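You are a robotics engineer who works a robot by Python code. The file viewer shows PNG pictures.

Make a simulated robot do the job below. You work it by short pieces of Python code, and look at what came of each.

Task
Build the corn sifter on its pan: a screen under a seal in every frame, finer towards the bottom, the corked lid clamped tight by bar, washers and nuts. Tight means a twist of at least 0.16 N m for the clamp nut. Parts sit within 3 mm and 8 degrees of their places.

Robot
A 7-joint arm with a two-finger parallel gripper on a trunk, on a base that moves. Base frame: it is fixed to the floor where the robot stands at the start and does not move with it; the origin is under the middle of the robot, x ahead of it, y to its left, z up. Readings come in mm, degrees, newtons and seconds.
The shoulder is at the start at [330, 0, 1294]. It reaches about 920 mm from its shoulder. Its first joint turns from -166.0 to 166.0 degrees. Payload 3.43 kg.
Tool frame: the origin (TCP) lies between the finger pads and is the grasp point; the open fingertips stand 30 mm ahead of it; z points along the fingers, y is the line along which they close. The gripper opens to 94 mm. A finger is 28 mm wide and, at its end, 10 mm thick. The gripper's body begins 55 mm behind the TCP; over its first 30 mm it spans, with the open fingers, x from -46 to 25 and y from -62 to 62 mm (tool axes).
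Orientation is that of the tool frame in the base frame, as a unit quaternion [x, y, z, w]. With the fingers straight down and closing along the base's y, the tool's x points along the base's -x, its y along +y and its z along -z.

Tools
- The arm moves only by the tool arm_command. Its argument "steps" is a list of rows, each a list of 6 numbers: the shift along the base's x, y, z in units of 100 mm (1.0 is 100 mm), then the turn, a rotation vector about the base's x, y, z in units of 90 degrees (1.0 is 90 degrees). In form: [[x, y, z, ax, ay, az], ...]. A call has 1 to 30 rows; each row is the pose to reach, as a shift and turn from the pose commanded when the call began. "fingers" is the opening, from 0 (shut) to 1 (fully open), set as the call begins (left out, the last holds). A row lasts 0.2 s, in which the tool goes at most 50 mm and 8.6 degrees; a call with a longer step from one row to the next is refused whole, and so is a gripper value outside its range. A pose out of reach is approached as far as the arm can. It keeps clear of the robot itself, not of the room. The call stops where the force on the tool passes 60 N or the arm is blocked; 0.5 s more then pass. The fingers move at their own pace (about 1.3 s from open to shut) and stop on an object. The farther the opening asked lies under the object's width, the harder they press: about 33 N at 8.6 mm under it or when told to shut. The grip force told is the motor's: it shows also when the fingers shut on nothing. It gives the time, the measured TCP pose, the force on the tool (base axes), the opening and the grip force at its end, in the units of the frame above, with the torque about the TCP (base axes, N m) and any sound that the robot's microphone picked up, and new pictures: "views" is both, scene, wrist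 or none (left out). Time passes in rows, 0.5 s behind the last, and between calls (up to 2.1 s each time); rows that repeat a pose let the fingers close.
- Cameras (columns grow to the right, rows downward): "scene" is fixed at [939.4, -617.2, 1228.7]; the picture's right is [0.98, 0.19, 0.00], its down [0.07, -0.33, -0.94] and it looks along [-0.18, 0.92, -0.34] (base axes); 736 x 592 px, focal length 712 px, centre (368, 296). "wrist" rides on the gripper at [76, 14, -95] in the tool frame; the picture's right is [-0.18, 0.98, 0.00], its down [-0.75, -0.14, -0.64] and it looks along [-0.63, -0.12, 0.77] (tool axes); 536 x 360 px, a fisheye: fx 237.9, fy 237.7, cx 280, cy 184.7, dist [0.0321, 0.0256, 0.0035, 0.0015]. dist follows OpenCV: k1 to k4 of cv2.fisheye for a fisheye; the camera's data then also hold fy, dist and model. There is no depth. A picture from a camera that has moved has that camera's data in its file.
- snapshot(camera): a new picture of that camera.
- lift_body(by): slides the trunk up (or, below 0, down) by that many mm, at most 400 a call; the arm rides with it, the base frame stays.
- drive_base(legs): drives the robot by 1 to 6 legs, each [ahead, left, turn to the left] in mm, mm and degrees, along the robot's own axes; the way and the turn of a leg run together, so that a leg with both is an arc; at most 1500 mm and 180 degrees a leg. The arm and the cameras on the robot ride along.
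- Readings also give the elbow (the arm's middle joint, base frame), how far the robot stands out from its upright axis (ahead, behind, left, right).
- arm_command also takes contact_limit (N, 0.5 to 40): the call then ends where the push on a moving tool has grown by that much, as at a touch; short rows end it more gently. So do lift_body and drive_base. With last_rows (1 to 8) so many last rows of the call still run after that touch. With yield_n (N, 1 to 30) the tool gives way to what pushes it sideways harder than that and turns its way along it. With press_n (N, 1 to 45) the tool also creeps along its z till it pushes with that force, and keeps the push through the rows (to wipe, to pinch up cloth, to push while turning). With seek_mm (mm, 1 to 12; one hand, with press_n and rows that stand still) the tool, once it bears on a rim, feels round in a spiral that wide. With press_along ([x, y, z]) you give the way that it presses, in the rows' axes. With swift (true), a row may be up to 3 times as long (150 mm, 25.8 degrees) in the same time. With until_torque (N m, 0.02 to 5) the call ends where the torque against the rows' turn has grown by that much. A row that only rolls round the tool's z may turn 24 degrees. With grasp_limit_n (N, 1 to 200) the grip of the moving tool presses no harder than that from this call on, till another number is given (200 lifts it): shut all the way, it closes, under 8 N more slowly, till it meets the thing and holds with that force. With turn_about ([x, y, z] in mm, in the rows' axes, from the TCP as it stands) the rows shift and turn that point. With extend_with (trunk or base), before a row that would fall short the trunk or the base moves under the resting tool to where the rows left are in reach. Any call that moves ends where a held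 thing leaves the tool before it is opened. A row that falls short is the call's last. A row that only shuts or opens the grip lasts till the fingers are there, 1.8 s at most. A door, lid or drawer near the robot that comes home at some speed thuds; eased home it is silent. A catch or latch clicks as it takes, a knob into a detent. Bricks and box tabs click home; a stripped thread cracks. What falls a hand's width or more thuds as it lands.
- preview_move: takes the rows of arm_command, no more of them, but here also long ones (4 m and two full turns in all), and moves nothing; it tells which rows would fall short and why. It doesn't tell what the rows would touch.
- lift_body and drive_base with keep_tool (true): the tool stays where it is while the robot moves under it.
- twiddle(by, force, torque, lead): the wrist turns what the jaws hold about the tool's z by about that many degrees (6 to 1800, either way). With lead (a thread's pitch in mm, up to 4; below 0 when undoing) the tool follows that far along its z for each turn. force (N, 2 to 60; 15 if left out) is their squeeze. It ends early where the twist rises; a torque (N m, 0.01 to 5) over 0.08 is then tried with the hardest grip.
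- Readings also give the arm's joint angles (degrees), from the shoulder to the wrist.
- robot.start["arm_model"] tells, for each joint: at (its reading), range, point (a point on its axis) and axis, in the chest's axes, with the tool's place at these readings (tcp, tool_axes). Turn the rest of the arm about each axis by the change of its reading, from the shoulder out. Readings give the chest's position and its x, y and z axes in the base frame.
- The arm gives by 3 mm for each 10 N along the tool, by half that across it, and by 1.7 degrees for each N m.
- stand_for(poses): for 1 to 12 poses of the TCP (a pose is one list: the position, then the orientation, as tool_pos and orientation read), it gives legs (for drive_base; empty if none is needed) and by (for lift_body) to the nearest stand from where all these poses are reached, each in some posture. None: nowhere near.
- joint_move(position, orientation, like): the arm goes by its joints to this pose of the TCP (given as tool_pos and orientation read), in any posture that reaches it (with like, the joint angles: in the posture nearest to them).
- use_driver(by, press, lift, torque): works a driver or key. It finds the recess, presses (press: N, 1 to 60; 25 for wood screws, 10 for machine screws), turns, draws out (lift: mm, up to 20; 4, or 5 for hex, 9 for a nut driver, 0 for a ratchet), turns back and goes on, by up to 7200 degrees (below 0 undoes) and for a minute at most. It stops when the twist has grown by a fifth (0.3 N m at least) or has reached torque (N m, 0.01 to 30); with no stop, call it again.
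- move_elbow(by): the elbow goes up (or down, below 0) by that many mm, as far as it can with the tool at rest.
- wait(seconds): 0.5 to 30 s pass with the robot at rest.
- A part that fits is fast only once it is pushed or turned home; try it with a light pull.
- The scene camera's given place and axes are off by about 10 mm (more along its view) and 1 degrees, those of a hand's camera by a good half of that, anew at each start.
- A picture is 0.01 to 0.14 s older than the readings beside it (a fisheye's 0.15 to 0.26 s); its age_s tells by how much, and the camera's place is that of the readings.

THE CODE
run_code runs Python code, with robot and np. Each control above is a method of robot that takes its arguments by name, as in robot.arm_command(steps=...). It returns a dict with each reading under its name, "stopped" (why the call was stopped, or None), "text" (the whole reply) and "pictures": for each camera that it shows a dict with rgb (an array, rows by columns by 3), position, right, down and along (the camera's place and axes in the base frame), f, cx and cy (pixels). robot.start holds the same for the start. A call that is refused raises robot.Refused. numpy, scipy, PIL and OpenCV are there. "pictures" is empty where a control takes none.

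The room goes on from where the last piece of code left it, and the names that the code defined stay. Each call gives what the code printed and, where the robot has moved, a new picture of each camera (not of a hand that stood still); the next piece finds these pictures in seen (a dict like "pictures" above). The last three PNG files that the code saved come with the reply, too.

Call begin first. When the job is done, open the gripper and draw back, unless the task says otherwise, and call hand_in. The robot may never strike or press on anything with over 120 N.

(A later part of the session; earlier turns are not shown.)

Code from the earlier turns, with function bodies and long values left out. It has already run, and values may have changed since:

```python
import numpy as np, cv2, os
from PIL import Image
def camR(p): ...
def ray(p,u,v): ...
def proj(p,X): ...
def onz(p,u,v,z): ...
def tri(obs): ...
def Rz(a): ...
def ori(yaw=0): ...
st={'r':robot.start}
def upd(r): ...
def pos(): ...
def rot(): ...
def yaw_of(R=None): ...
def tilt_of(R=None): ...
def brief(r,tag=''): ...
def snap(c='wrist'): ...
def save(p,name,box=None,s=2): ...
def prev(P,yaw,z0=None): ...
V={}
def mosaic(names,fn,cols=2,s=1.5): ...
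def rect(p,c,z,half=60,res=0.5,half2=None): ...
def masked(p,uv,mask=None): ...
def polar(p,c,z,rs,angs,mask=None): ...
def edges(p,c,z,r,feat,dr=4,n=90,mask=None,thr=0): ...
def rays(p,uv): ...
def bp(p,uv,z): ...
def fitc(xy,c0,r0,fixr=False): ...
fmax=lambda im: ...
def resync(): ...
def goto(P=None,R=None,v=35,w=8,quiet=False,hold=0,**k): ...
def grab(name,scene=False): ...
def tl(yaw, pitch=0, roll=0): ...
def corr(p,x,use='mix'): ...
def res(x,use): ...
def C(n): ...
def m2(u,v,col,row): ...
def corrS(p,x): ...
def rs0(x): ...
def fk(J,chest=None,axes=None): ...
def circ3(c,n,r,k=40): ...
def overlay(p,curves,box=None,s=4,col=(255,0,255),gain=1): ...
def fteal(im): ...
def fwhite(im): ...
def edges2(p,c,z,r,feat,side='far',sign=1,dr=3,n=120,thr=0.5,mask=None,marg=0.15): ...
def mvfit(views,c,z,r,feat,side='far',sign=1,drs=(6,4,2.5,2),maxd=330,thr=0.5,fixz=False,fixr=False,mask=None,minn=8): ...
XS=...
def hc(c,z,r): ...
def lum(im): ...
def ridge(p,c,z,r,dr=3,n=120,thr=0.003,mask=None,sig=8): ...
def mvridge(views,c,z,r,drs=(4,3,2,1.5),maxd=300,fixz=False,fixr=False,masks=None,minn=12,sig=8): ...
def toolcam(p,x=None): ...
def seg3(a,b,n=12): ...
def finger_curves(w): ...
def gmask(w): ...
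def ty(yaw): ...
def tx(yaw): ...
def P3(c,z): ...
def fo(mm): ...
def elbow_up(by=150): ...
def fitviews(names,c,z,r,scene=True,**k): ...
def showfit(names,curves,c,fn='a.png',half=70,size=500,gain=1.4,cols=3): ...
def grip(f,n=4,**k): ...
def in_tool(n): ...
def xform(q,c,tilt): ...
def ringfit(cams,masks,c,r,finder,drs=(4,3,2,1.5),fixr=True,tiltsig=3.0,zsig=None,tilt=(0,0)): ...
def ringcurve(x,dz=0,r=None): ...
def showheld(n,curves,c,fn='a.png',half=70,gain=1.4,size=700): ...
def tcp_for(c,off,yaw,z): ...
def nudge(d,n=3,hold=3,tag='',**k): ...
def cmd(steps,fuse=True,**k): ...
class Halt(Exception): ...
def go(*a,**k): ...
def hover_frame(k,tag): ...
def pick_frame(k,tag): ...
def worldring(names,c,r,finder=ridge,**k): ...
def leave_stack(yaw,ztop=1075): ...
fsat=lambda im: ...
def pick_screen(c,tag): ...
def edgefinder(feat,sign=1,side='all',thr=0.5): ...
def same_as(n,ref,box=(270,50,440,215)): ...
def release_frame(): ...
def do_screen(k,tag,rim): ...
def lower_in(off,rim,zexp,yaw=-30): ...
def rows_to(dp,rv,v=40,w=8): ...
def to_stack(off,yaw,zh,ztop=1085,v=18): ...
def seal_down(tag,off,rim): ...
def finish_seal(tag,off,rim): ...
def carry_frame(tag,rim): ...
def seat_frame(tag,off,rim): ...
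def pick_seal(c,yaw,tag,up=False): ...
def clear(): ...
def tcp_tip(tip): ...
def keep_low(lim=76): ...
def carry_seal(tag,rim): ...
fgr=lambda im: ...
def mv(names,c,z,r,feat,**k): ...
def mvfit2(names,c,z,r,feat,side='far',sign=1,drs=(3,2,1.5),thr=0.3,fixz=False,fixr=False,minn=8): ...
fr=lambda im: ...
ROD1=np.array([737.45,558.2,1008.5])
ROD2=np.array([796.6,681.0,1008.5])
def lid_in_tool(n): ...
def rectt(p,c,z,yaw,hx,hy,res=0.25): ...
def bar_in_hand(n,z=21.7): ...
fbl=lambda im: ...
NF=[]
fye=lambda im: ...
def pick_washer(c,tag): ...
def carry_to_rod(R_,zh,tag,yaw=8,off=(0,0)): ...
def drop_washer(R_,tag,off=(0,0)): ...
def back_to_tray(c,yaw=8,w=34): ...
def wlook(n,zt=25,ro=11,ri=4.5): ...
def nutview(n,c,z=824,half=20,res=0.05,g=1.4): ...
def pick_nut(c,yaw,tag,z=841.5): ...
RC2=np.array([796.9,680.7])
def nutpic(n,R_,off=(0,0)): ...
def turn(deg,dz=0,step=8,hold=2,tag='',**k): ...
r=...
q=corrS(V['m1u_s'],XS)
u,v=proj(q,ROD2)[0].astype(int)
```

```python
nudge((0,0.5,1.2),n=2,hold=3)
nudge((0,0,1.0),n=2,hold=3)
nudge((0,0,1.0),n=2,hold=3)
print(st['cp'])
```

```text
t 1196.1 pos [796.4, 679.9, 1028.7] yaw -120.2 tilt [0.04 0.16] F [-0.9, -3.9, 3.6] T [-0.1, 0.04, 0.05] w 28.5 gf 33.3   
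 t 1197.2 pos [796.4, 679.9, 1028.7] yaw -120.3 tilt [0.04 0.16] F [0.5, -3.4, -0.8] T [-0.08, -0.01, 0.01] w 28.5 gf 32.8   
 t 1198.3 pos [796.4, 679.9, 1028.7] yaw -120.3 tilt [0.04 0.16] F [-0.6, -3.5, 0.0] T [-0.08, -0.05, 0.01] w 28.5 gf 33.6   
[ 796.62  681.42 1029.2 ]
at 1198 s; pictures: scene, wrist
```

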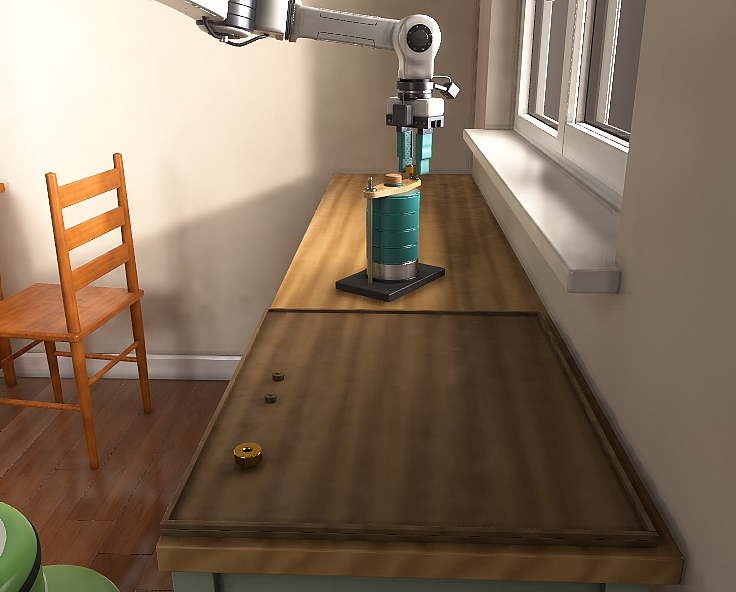

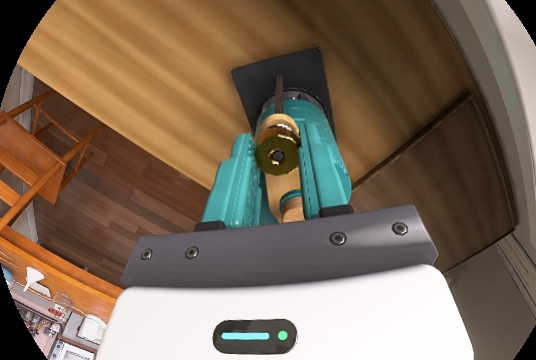

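```python
nudge((0,-0.8,0.8),n=2,hold=3)
nudge((0,0,0.8),n=2,hold=3)
print(st['cp'])
```

```text
t 1199.4 pos [796.4, 679.9, 1028.7] yaw -120.3 tilt [0.04 0.16] F [0.2, -3.5, -2.5] T [-0.06, -0.04, 0.02] w 28.5 gf 32.6   
 t 1200.5 pos [796.4, 679.9, 1028.7] yaw -120.0 tilt [-0.02  0.26] F [0.3, -0.7, -7.8] T [-0.09, -0.01, -0.03] w 28.5 gf 33.5   
[ 796.62  680.62 1030.8 ]
at 1201 s; pictures: scene, wrist
```

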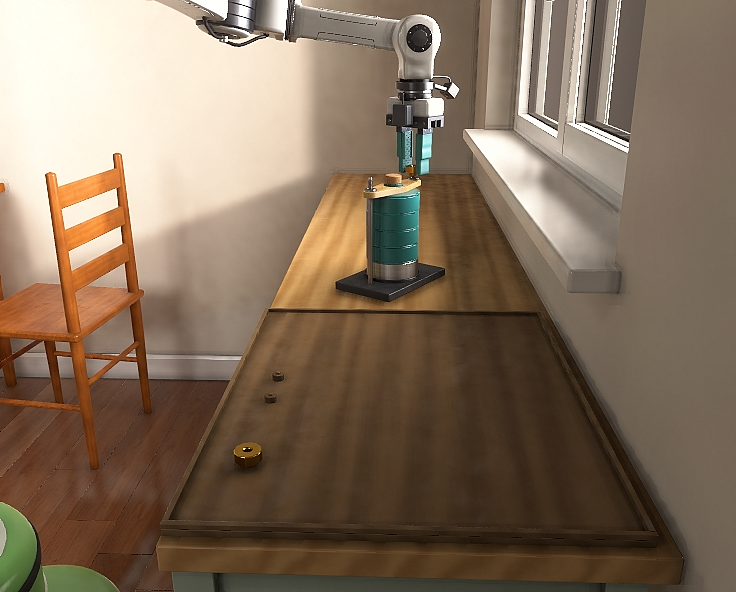

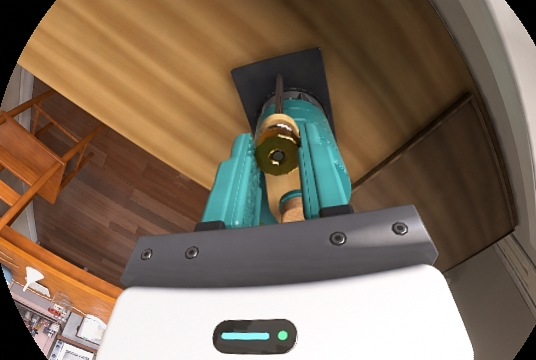

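```python
def spin_free(deg,step=20):
    n=int(np.ceil(abs(deg)/step))
    rows=[[0,0,0,0,0,deg*i/n/90] for i in range(1,n+1)]
    r=cmd(rows,fuse=False)
    if r['stopped'] or 'short' in r['text']: brief(r); raise Halt(r['text'])
    return r
def stroke(total=270,lead=1.25,lim=0.12,back=None,chunks=2):
    back=total if back is None else back
    r=cmd([[0]*6]*2,fingers=fo(39),fuse=False)
    if r['grip_width']<36: raise Halt('not open')
    spin_free(back)
    r=grip(0)
    for i in range(chunks):
        r=turn(-total/chunks,-lead*total/chunks/360,until_torque=lim)
        if r['stopped']: print(r['text']); return r
    return r
nudge((0,-0.3,-2.8),n=3,hold=2)
r=stroke()
grab('m1v',True)
q=corrS(V['m1v_s'],XS); u,v=proj(q,ROD2)[0].astype(int)
mosaic([nutpic('m1v',RC2),cv2.resize(overlay(q,[],(u-25,v-25,u+25,v+25),14,gain=1.1),(640,720))],'a.png',2,1)
```

```text
t 1201.6 pos [796.4, 679.9, 1028.7] yaw -120.0 tilt [0.08 0.31] F [-1.9, -2.4, -2.0] T [-0.12, -0.1, -0.04] w 28.5 gf 32.9   
grip t 1207.4 pos [796.4, 680.7, 1028.5] yaw 150.2 tilt [ 0.11 -0.03] F [-0.7, -0.8, -0.2] T [0.04, -0.01, 0.05] w 28.5 gf 32.7   
 t 1211.3 pos [796.2, 680.8, 1028.0] yaw 14.9 tilt [-0.1  -0.13] F [-0.6, -1.0, 0.7] T [-0.04, 0.01, -0.02] w 28.5 gf 33.2   
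     cp [ 796.62  680.32 1027.53] j7 2.4 elbow z 1265.0
 t 1215.2 pos [795.6, 680.5, 1027.8] yaw -120.0 tilt [0. 0.] F [-1.9, -0.6, 0.8] T [-0.04, 0.0, 0.02] w 28.5 gf 33.3   
     cp [ 796.62  680.32 1027.06] j7 136.6 elbow z 1287.9
at 1216 s; pictures: scene, wrist, a.png
```

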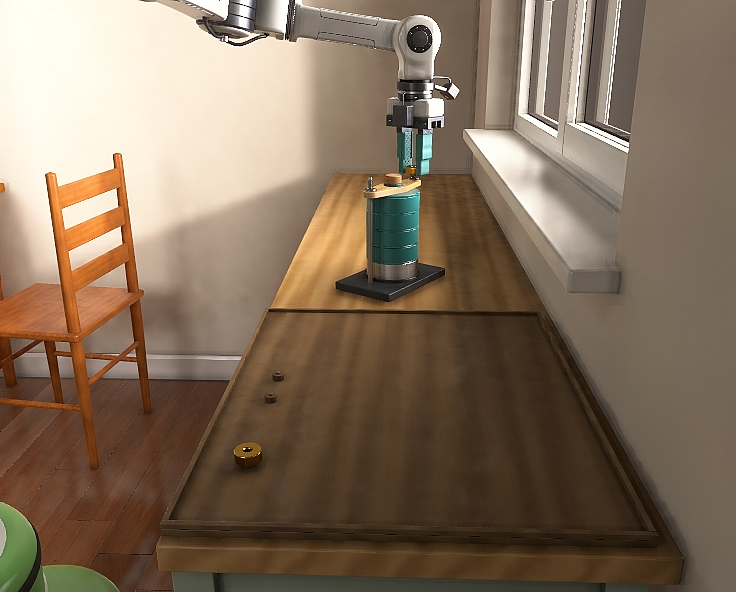

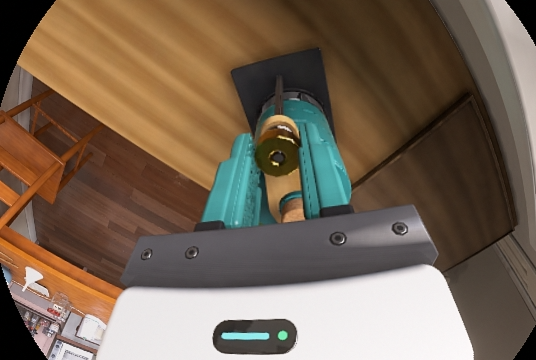

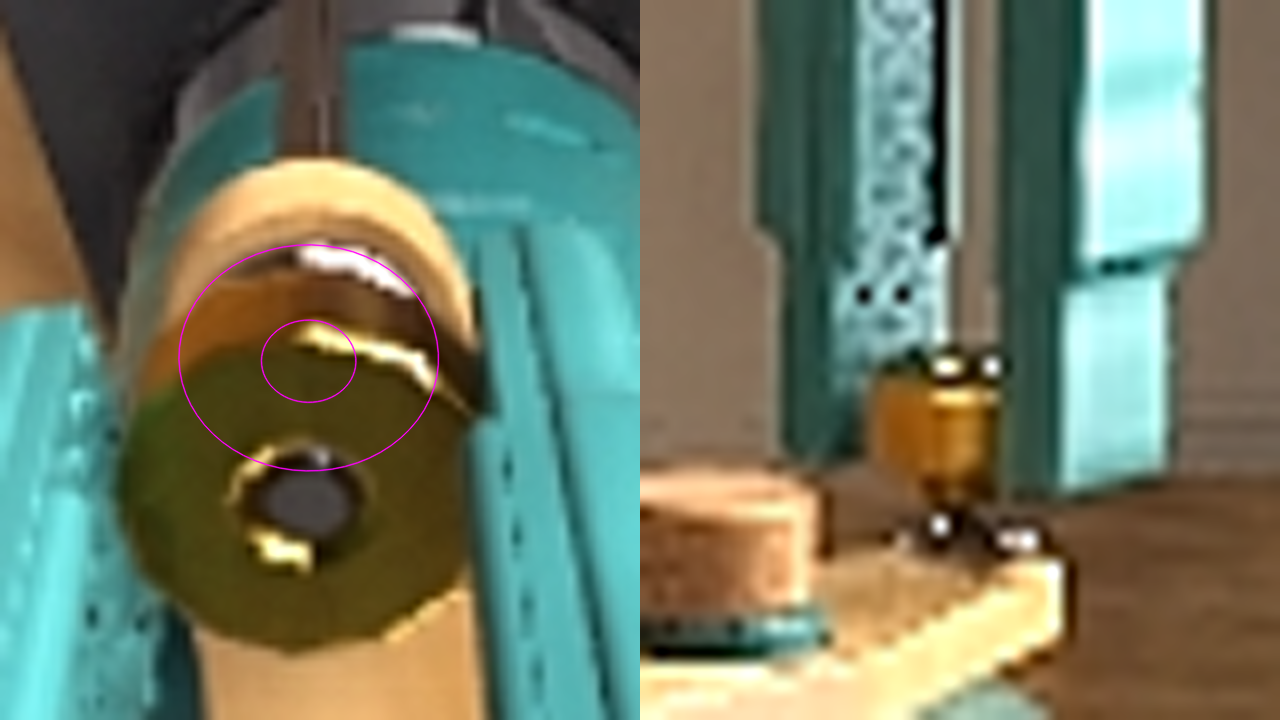

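```python
for i in range(3):
    r=stroke()
    if r['stopped']: break
grab('m1w',True)
q=corrS(V['m1w_s'],XS); u,v=proj(q,ROD2)[0].astype(int)
mosaic([nutpic('m1w',RC2),cv2.resize(overlay(q,[],(u-25,v-25,u+25,v+25),14,gain=1.1),(640,720))],'a.png',2,1)
```

```text
grip t 1221.3 pos [797.4, 679.8, 1026.6] yaw 150.2 tilt [ 0.08 -0.14] F [0.5, -0.4, -0.7] T [0.01, 0.0, 0.01] w 28.5 gf 33.3   
 t 1225.2 pos [797.3, 680.6, 1025.8] yaw 14.8 tilt [-0.11 -0.01] F [-1.9, -0.1, -0.5] T [-0.02, -0.02, 0.03] w 28.5 gf 33.4   
     cp [ 796.62  680.32 1026.59] j7 2.6 elbow z 1263.3
 t 1229.1 pos [796.1, 680.0, 1025.8] yaw -120.0 tilt [ 0.06 -0.1 ] F [-0.4, -0.9, -0.1] T [-0.01, -0.04, -0.02] w 28.5 gf 33.0   
     cp [ 796.62  680.32 1026.13] j7 136.5 elbow z 1282.8
grip t 1234.7 pos [796.9, 681.7, 1025.1] yaw 150.0 tilt [0.14 0.08] F [0.2, 0.7, -0.6] T [0.04, 0.0, 0.03] w 28.5 gf 33.4   
 t 1238.6 pos [796.9, 681.7, 1024.7] yaw 14.9 tilt [ 0.01 -0.11] F [0.5, -1.0, 0.4] T [0.01, 0.0, -0.01] w 28.5 gf 33.1   
     cp [ 796.62  680.32 1025.66] j7 2.5 elbow z 1264.8
 t 1242.5 pos [796.3, 680.4, 1024.6] yaw -120.0 tilt [-0.1  -0.06] F [-0.9, -0.6, -0.2] T [-0.02, 0.03, 0.02] w 28.5 gf 33.0   
     cp [ 796.62  680.32 1025.19] j7 136.6 elbow z 1285.7
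grip t 1248.3 pos [796.9, 680.3, 1024.8] yaw 150.0 tilt [ 0.11 -0.03] F [0.1, 1.2, -0.1] T [0.0, -0.03, -0.01] w 28.4 gf 33.2   
 t 1252.2 pos [796.3, 680.5, 1023.7] yaw 15.2 tilt [-0.44 -0.17] F [-1.0, -1.2, 0.2] T [0.0, 0.04, -0.02] w 28.4 gf 32.7   
     cp [ 796.62  680.32 1024.72] j7 2.4 elbow z 1266.9
 t 1256.1 pos [796.6, 680.1, 1023.2] yaw -120.0 tilt [-0.07  0.36] F [-2.5, 0.6, 1.3] T [0.0, 0.0, -0.01] w 28.0 gf 32.7   
     cp [ 796.62  680.32 1024.25] j7 136.4 elbow z 1288.0
at 1257 s; pictures: scene, wrist, a.png
```

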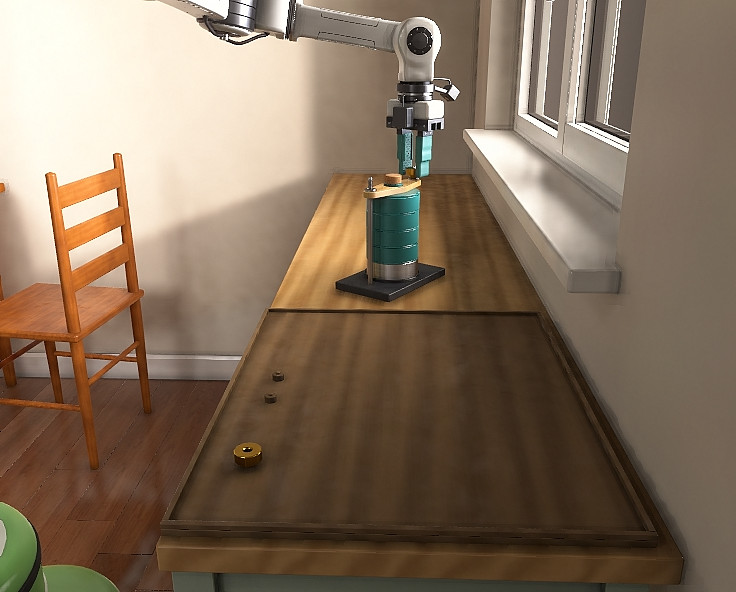

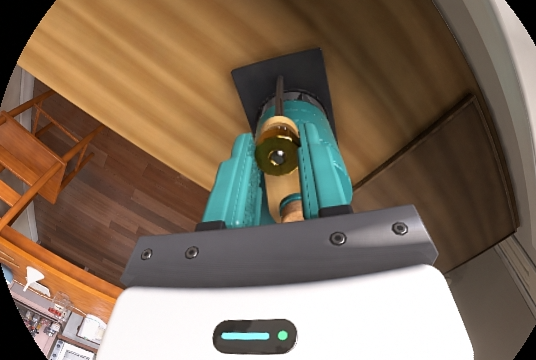

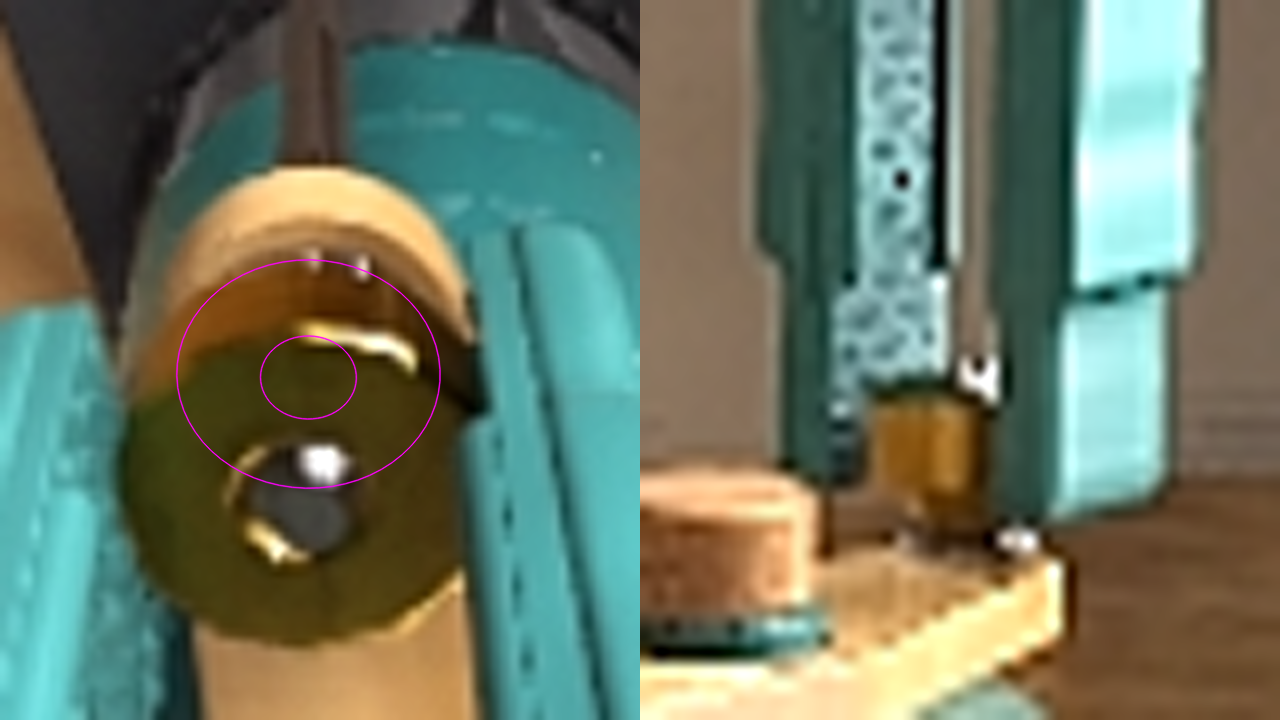

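```python
cmd([[0]*6]*2,fingers=fo(42),fuse=False)
spin_free(128)
go(P3(st['cp'],1060),8,v=5,contact_limit=3); grab('m1x',True); brief(st['r'])
q=corrS(V['m1x_s'],XS); u,v=proj(q,ROD2)[0].astype(int)
Image.fromarray(overlay(q,[],(u-60,v-20,u+25,v+40),12,gain=1.1)).save('b.png')
back_to_tray(NF[0][:2],8,46)
grab('n0a',True); brief(st['r'])
go(P3(NF[0],860),8,v=5,contact_limit=3); grab('n0b',True)
mosaic([nutview('n0a',NF[0]),nutview('n0b',NF[0])],'a.png',2,1)
print(V['n0a']['tp'],V['n0a']['cp'],V['n0b']['tp'],V['n0b']['cp'])
```

```text
t 1262.0 pos [795.3, 680.1, 1059.9] yaw 8.0 tilt [ 0.02 -0.34] F [0.2, -0.6, 0.3] T [-0.02, -0.04, -0.04] w 43.1 gf 0.1   
({'wall': 222, 'rod': 244}, [770.5, 300.4, 1140.7], [8.0, 57.8, 108.1, 103.6, -54.3, -82.6, -102.3])
 t 1274.9 pos [712.0, -18.2, 870.2] yaw 8.0 tilt [0. 0.] F [0.5, 0.6, -0.3] T [0.01, 0.0, 0.01] w 47.1 gf 0.0   
[712.  -18.2 870.2] [711.53 -18.86 870.02] [711.3 -18.3 860.6] [711.43 -18.86 860.06]
at 1276 s; pictures: scene, wrist, b.png, a.png
```

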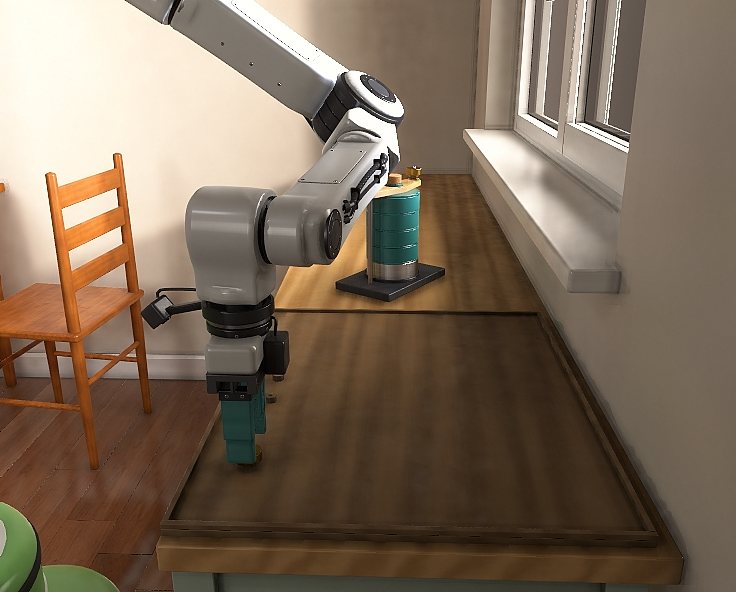

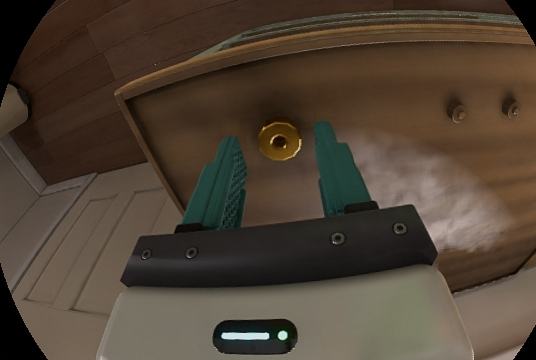

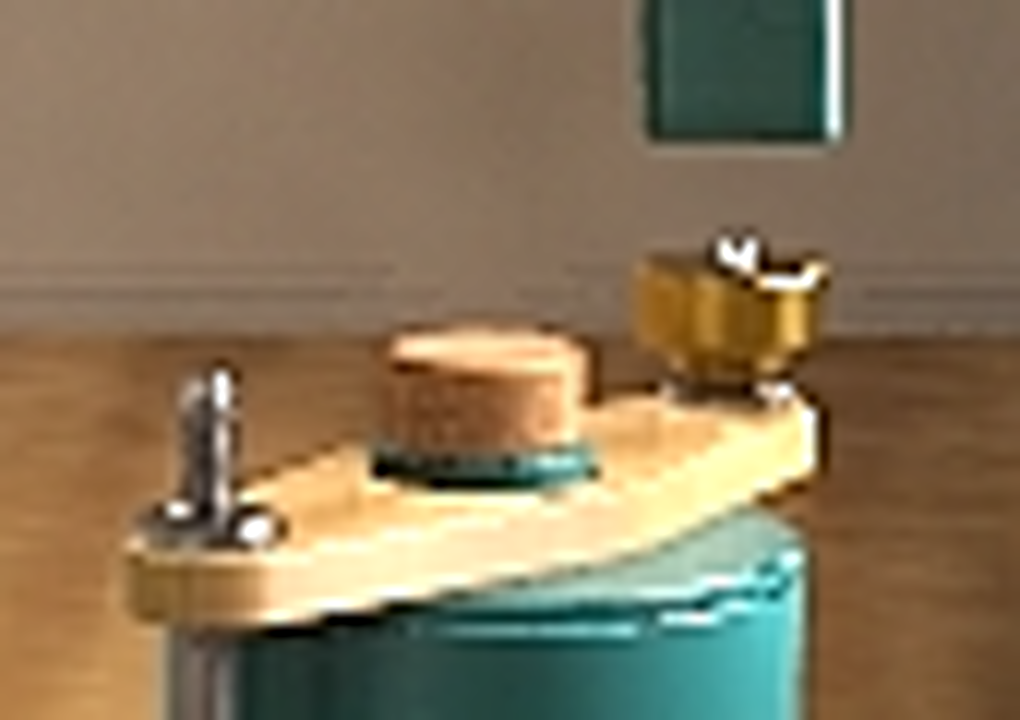

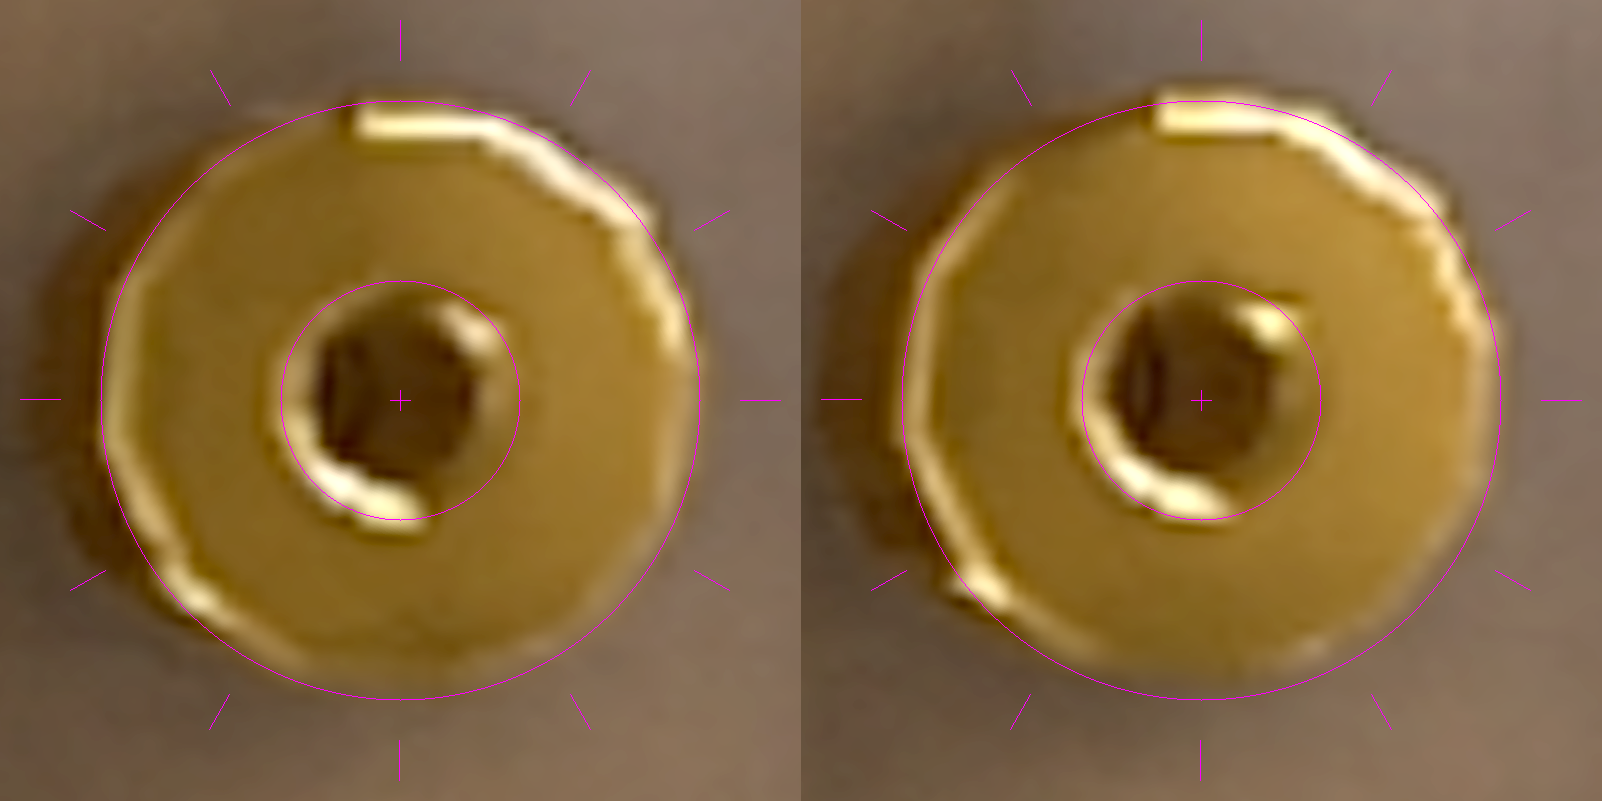

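```python
pick_nut((711.2,-18.7),23,'m0')
print(clear())
```

```text
t 1280.2 pos [711.7, -17.9, 841.0] yaw 23.0 tilt [-0.02  0.11] F [0.6, -0.5, 0.1] T [0.03, 0.02, 0.01] w 47.1 gf 0.2   
grip t 1281.8 pos [711.0, -19.1, 841.7] yaw 23.0 tilt [0. 0.] F [-0.1, -0.5, 1.7] T [0.01, -0.01, -0.02] w 27.8 gf 33.4   
 t 1284.8 pos [710.3, -17.5, 851.7] yaw 23.0 tilt [0. 0.] F [-0.2, -0.5, -0.7] T [0.0, -0.01, -0.02] w 27.8 gf 33.5   
({'wall': 226, 'rod': 236}, [766.5, 305.5, 1131.8], [6.7, 56.0, 105.1, 105.8, -53.5, -86.8, -116.2])
at 1287 s; pictures: scene, wrist, a.png, b.png
```

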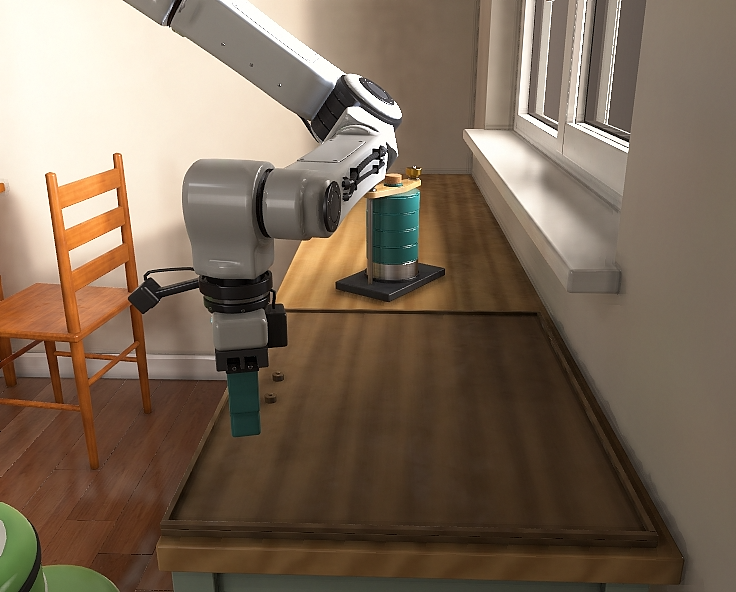

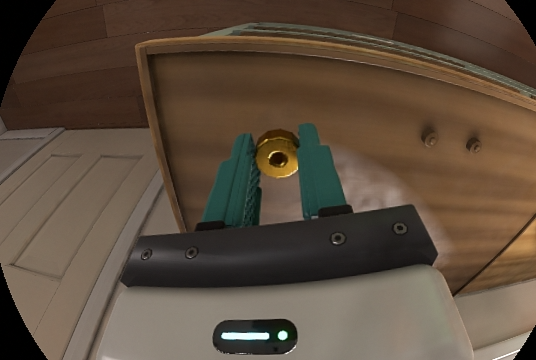

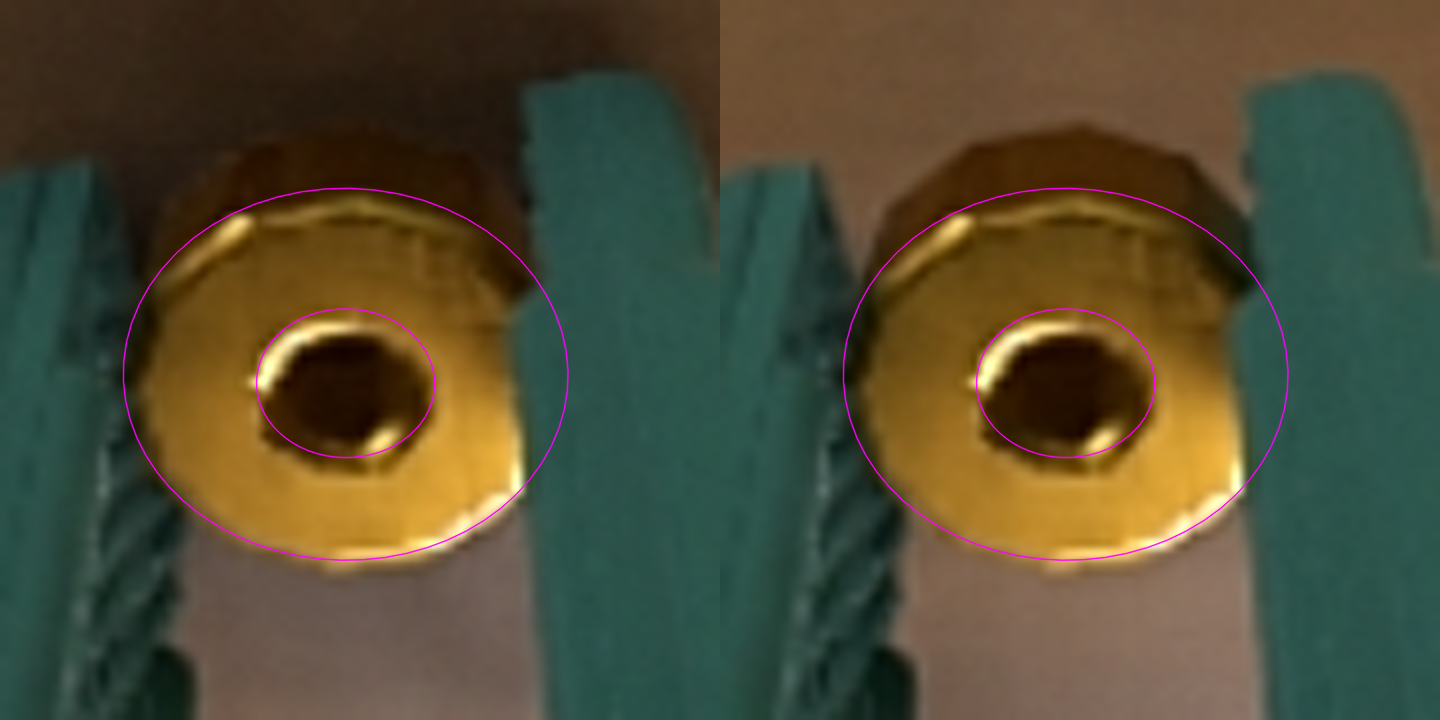

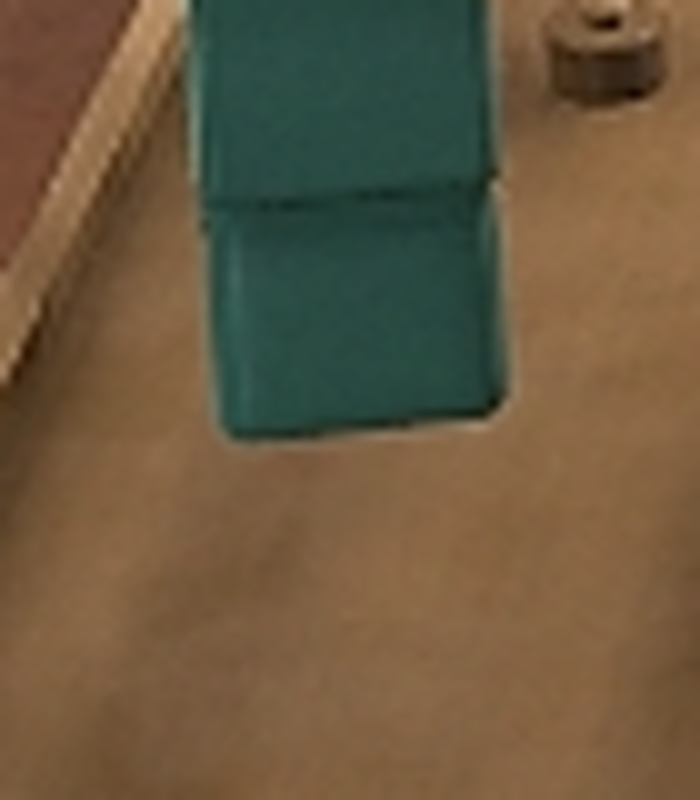

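```python
go((740,-10,990),8,v=20); print(clear())
go((780,120,1040),8,v=20); print(clear())
go((830,230,1075),8,v=25); keep_low(74); print(clear())
RC1=ROD1[:2].copy() if isinstance(ROD1,np.ndarray) else np.array(ROD1[:2])
offB=(-0.4,0)
go((790,420,1075),8,v=20); go(tcp_for(RC1,offB,8,1075),8,v=20); print(clear())
ims=[]; ims2=[]
for y in (8,98):
    go(tcp_for(RC1,offB,y,1053),y,v=3,w=8); n='m0y%d'%y; grab(n,True); brief(st['r']); print(clear(),st['cp']); ims.append(nutpic(n,RC1))
    q=corrS(V[n+'_s'],XS); u,v=proj(q,ROD1)[0].astype(int); ims2.append(overlay(q,[],(u-25,v-25,u+25,v+25),14,gain=1.1))
mosaic(ims,'a.png',2,1); mosaic(ims2,'b.png',2,1)
print([l for l in st['r']['text'].split('\n') if 'allow' in l])
```

```text
({'wall': 191, 'rod': 266}, [798.3, 318.1, 1194.2], [6.6, 66.7, 97.2, 112.5, -65.9, -92.3, -103.0])
({'wall': 180, 'rod': 212}, [759.9, 446.5, 1242.0], [-15.7, 74.1, 96.8, 121.6, -73.0, -92.8, -89.5])
elbow down 79.6 -> 71.0
({'wall': 149, 'rod': 183}, [684.1, 522.7, 1228.3], [-32.7, 71.0, 87.9, 118.1, -74.1, -100.7, -66.6])
({'wall': 249, 'rod': 226}, [410.1, 607.5, 1281.6], [-79.6, 79.8, 92.2, 108.5, -79.6, -91.3, -12.0])
 t 1301.4 pos [737.4, 557.1, 1052.0] yaw 7.9 tilt [-0.24  0.1 ] F [-0.5, 0.1, -1.1] T [0.02, 0.0, 0.01] w 27.8 gf 33.2   
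({'wall': 249, 'rod': 205}, [412.5, 607.6, 1271.0], [-79.6, 78.1, 94.5, 107.5, -77.2, -89.5, -11.5]) [ 737.1   558.   1052.86]
 t 1304.9 pos [736.9, 558.3, 1053.0] yaw 98.3 tilt [-0.01  0.16] F [0.4, -0.2, -0.5] T [0.02, 0.05, -0.02] w 27.8 gf 33.2   
({'wall': 252, 'rod': 204}, [408.7, 593.5, 1226.2], [-80.2, 70.7, 87.9, 108.1, -72.1, -97.8, -99.6]) [ 737.42  557.88 1053.  ]
[]
at 1305 s; pictures: scene, wrist, a.png, b.png
```

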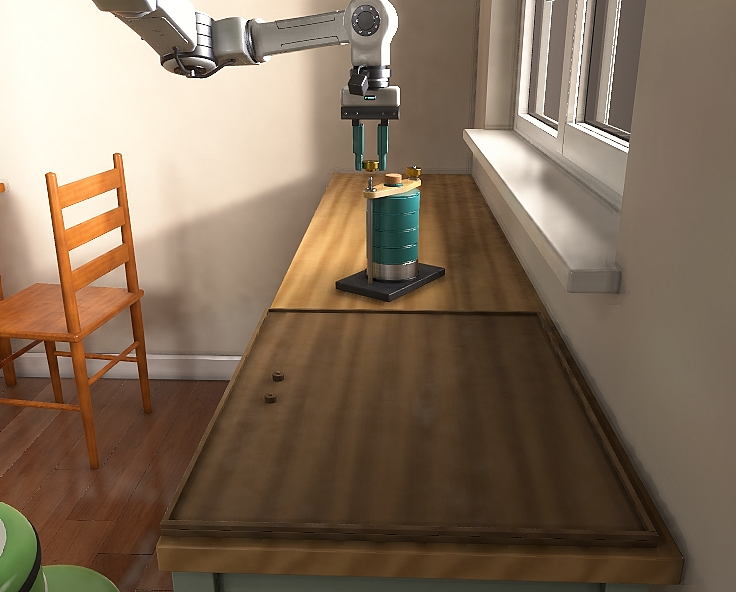

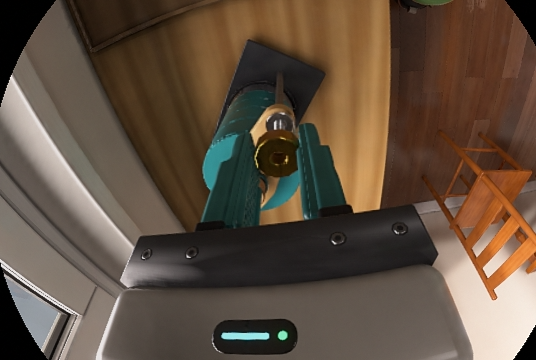

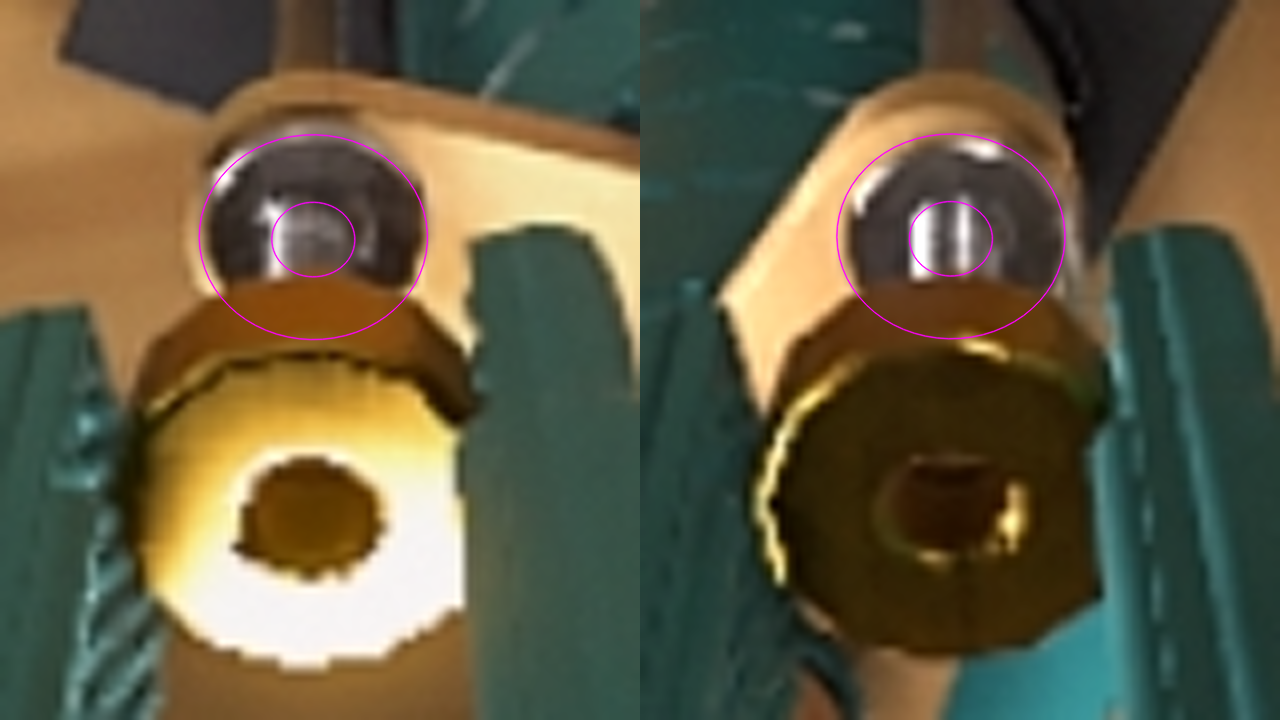

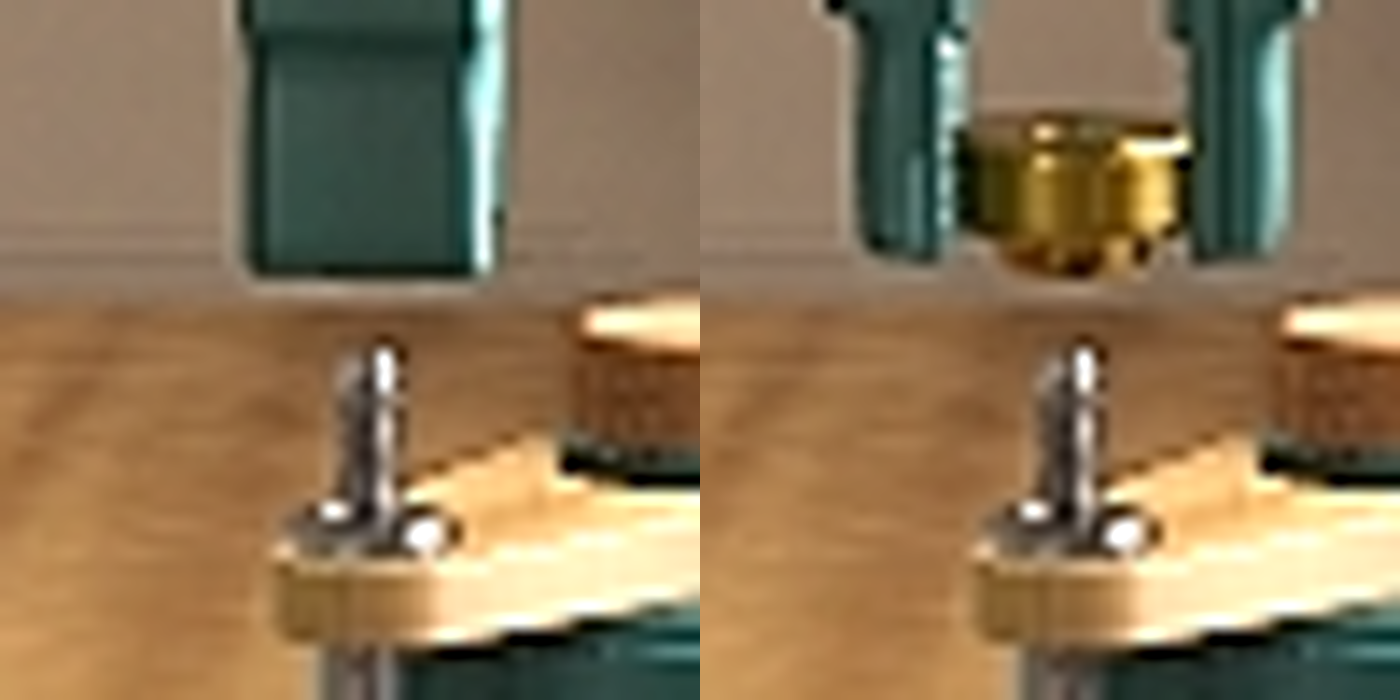

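```python
RC1=np.array([737.25,558.1])
go(tcp_for(RC1,offB,135,1046),135,v=2,w=8,contact_limit=3); print(clear())
r=goto(tcp_for(RC1,offB,135,1026),135,v=0.6,contact_limit=3)
grab('m0t',True); brief(st['r']); print(st['cp'],clear())
def both(n,RC,ROD):
    q=corrS(V[n+'_s'],XS); u,v=proj(q,ROD)[0].astype(int)
    mosaic([nutpic(n,RC),cv2.resize(overlay(q,[],(u-22,v-20,u+23,v+30),14,gain=1.1),(640,720))],'a.png',2,1)
both('m0t',RC1,ROD1)
```

```text
({'wall': 254, 'rod': 197}, [410.9, 590.3, 1215.9], [-80.3, 69.3, 88.0, 107.7, -70.8, -97.9, -135.6])
 t 1314.4 pos [737.3, 557.6, 1028.7] yaw 135.4 tilt [0. 0.] F [-1.0, -0.8, -2.3] T [-0.04, -0.05, 0.03] w 27.8 gf 33.1 STOP stopped in row 4: the force on the tool changed by as much as was asked; the commanded pose now lies on the row's line, as far along as the tool got 
 t 1314.9 pos [737.3, 557.6, 1028.7] yaw 135.4 tilt [0. 0.] F [-1.0, -0.3, -0.9] T [-0.02, 0.01, -0.03] w 27.8 gf 32.8   
[ 737.51  557.78 1028.7 ] ({'wall': 256, 'rod': 180}, [407.7, 585.8, 1204.9], [-80.8, 67.7, 89.3, 107.0, -68.8, -97.0, -135.1])
at 1315 s; pictures: scene, wrist, a.png
```

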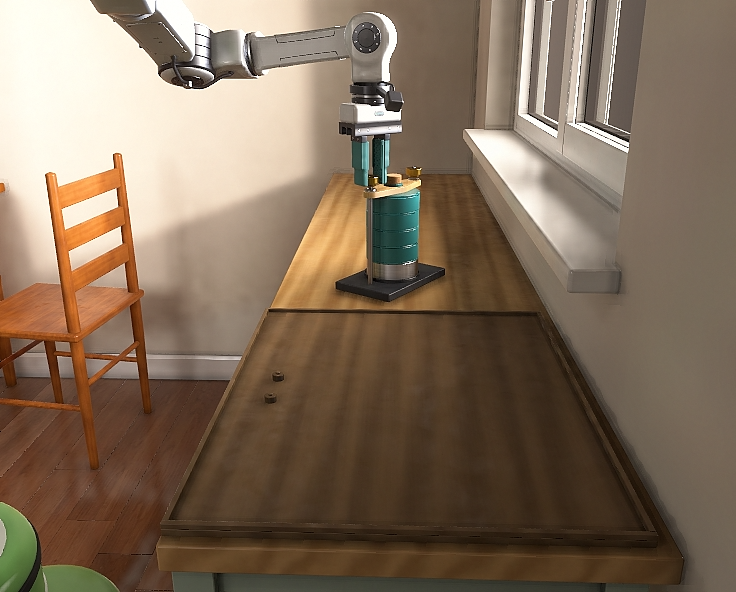

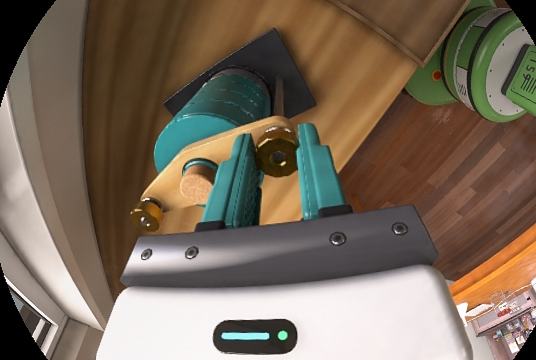

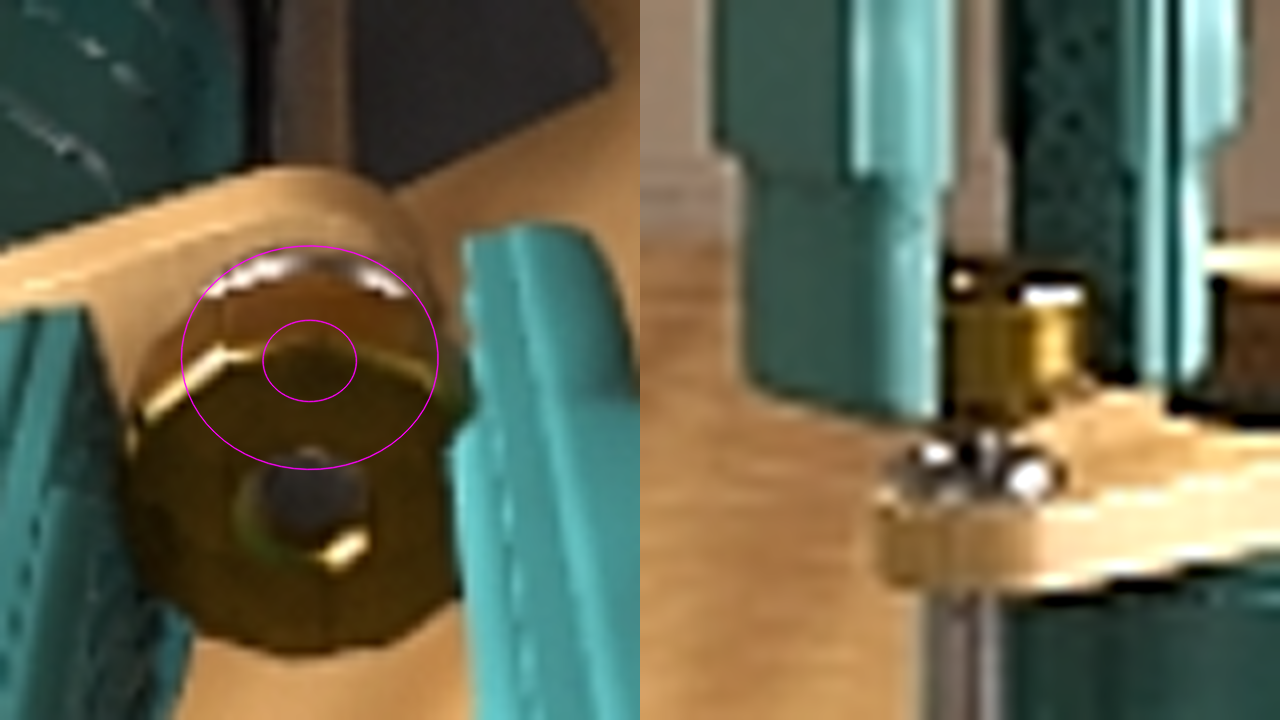

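```python
nudge((0,0,-1.4),n=2,hold=3)
for i in range(3):
    r=turn(-90,-0.3,until_torque=0.12)
    if r['stopped']: print(r['text']); break
else:
    nudge((0,0,1.5),n=2,hold=3); nudge((0,0,1.2),n=2,hold=3)
    if st['r']['force'][2]>-3: nudge((0,0,1.0),n=2,hold=3)
print(st['cp'])
grab('m0u',True); both('m0u',RC1,ROD1)
```

```text
t 1315.9 pos [737.3, 557.6, 1028.7] yaw 135.4 tilt [0. 0.] F [0.2, -1.8, 3.4] T [-0.02, 0.0, 0.05] w 27.8 gf 33.3   
 t 1318.8 pos [736.9, 557.6, 1028.3] yaw 44.9 tilt [-0.11 -0.04] F [-1.3, 1.1, 3.9] T [-0.01, 0.0, 0.03] w 27.8 gf 33.1   
     cp [ 737.51  557.78 1027.  ] j7 -47.9 elbow z 1256.2
 t 1321.7 pos [736.1, 558.7, 1028.2] yaw -44.9 tilt [-0.06  0.15] F [-0.9, 3.1, 3.5] T [0.06, 0.04, 0.04] w 27.8 gf 33.1   
     cp [ 737.51  557.78 1026.7 ] j7 40.6 elbow z 1291.6
 t 1324.6 pos [736.5, 558.7, 1027.9] yaw -134.8 tilt [0.11 0.04] F [-1.3, 2.6, 3.1] T [-0.04, 0.02, 0.02] w 27.8 gf 33.0   
     cp [ 737.51  557.78 1026.4 ] j7 130.6 elbow z 1287.3
 t 1325.7 pos [736.5, 558.8, 1027.9] yaw -134.8 tilt [0.11 0.04] F [-1.2, 2.8, -1.4] T [-0.06, 0.01, -0.02] w 27.8 gf 33.1   
 t 1326.8 pos [736.5, 558.8, 1027.9] yaw -134.8 tilt [0. 0.] F [-0.8, 3.2, -3.4] T [-0.04, 0.01, -0.04] w 27.8 gf 33.3   
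[ 737.51  557.78 1029.1 ]
at 1327 s; pictures: scene, wrist, a.png
```

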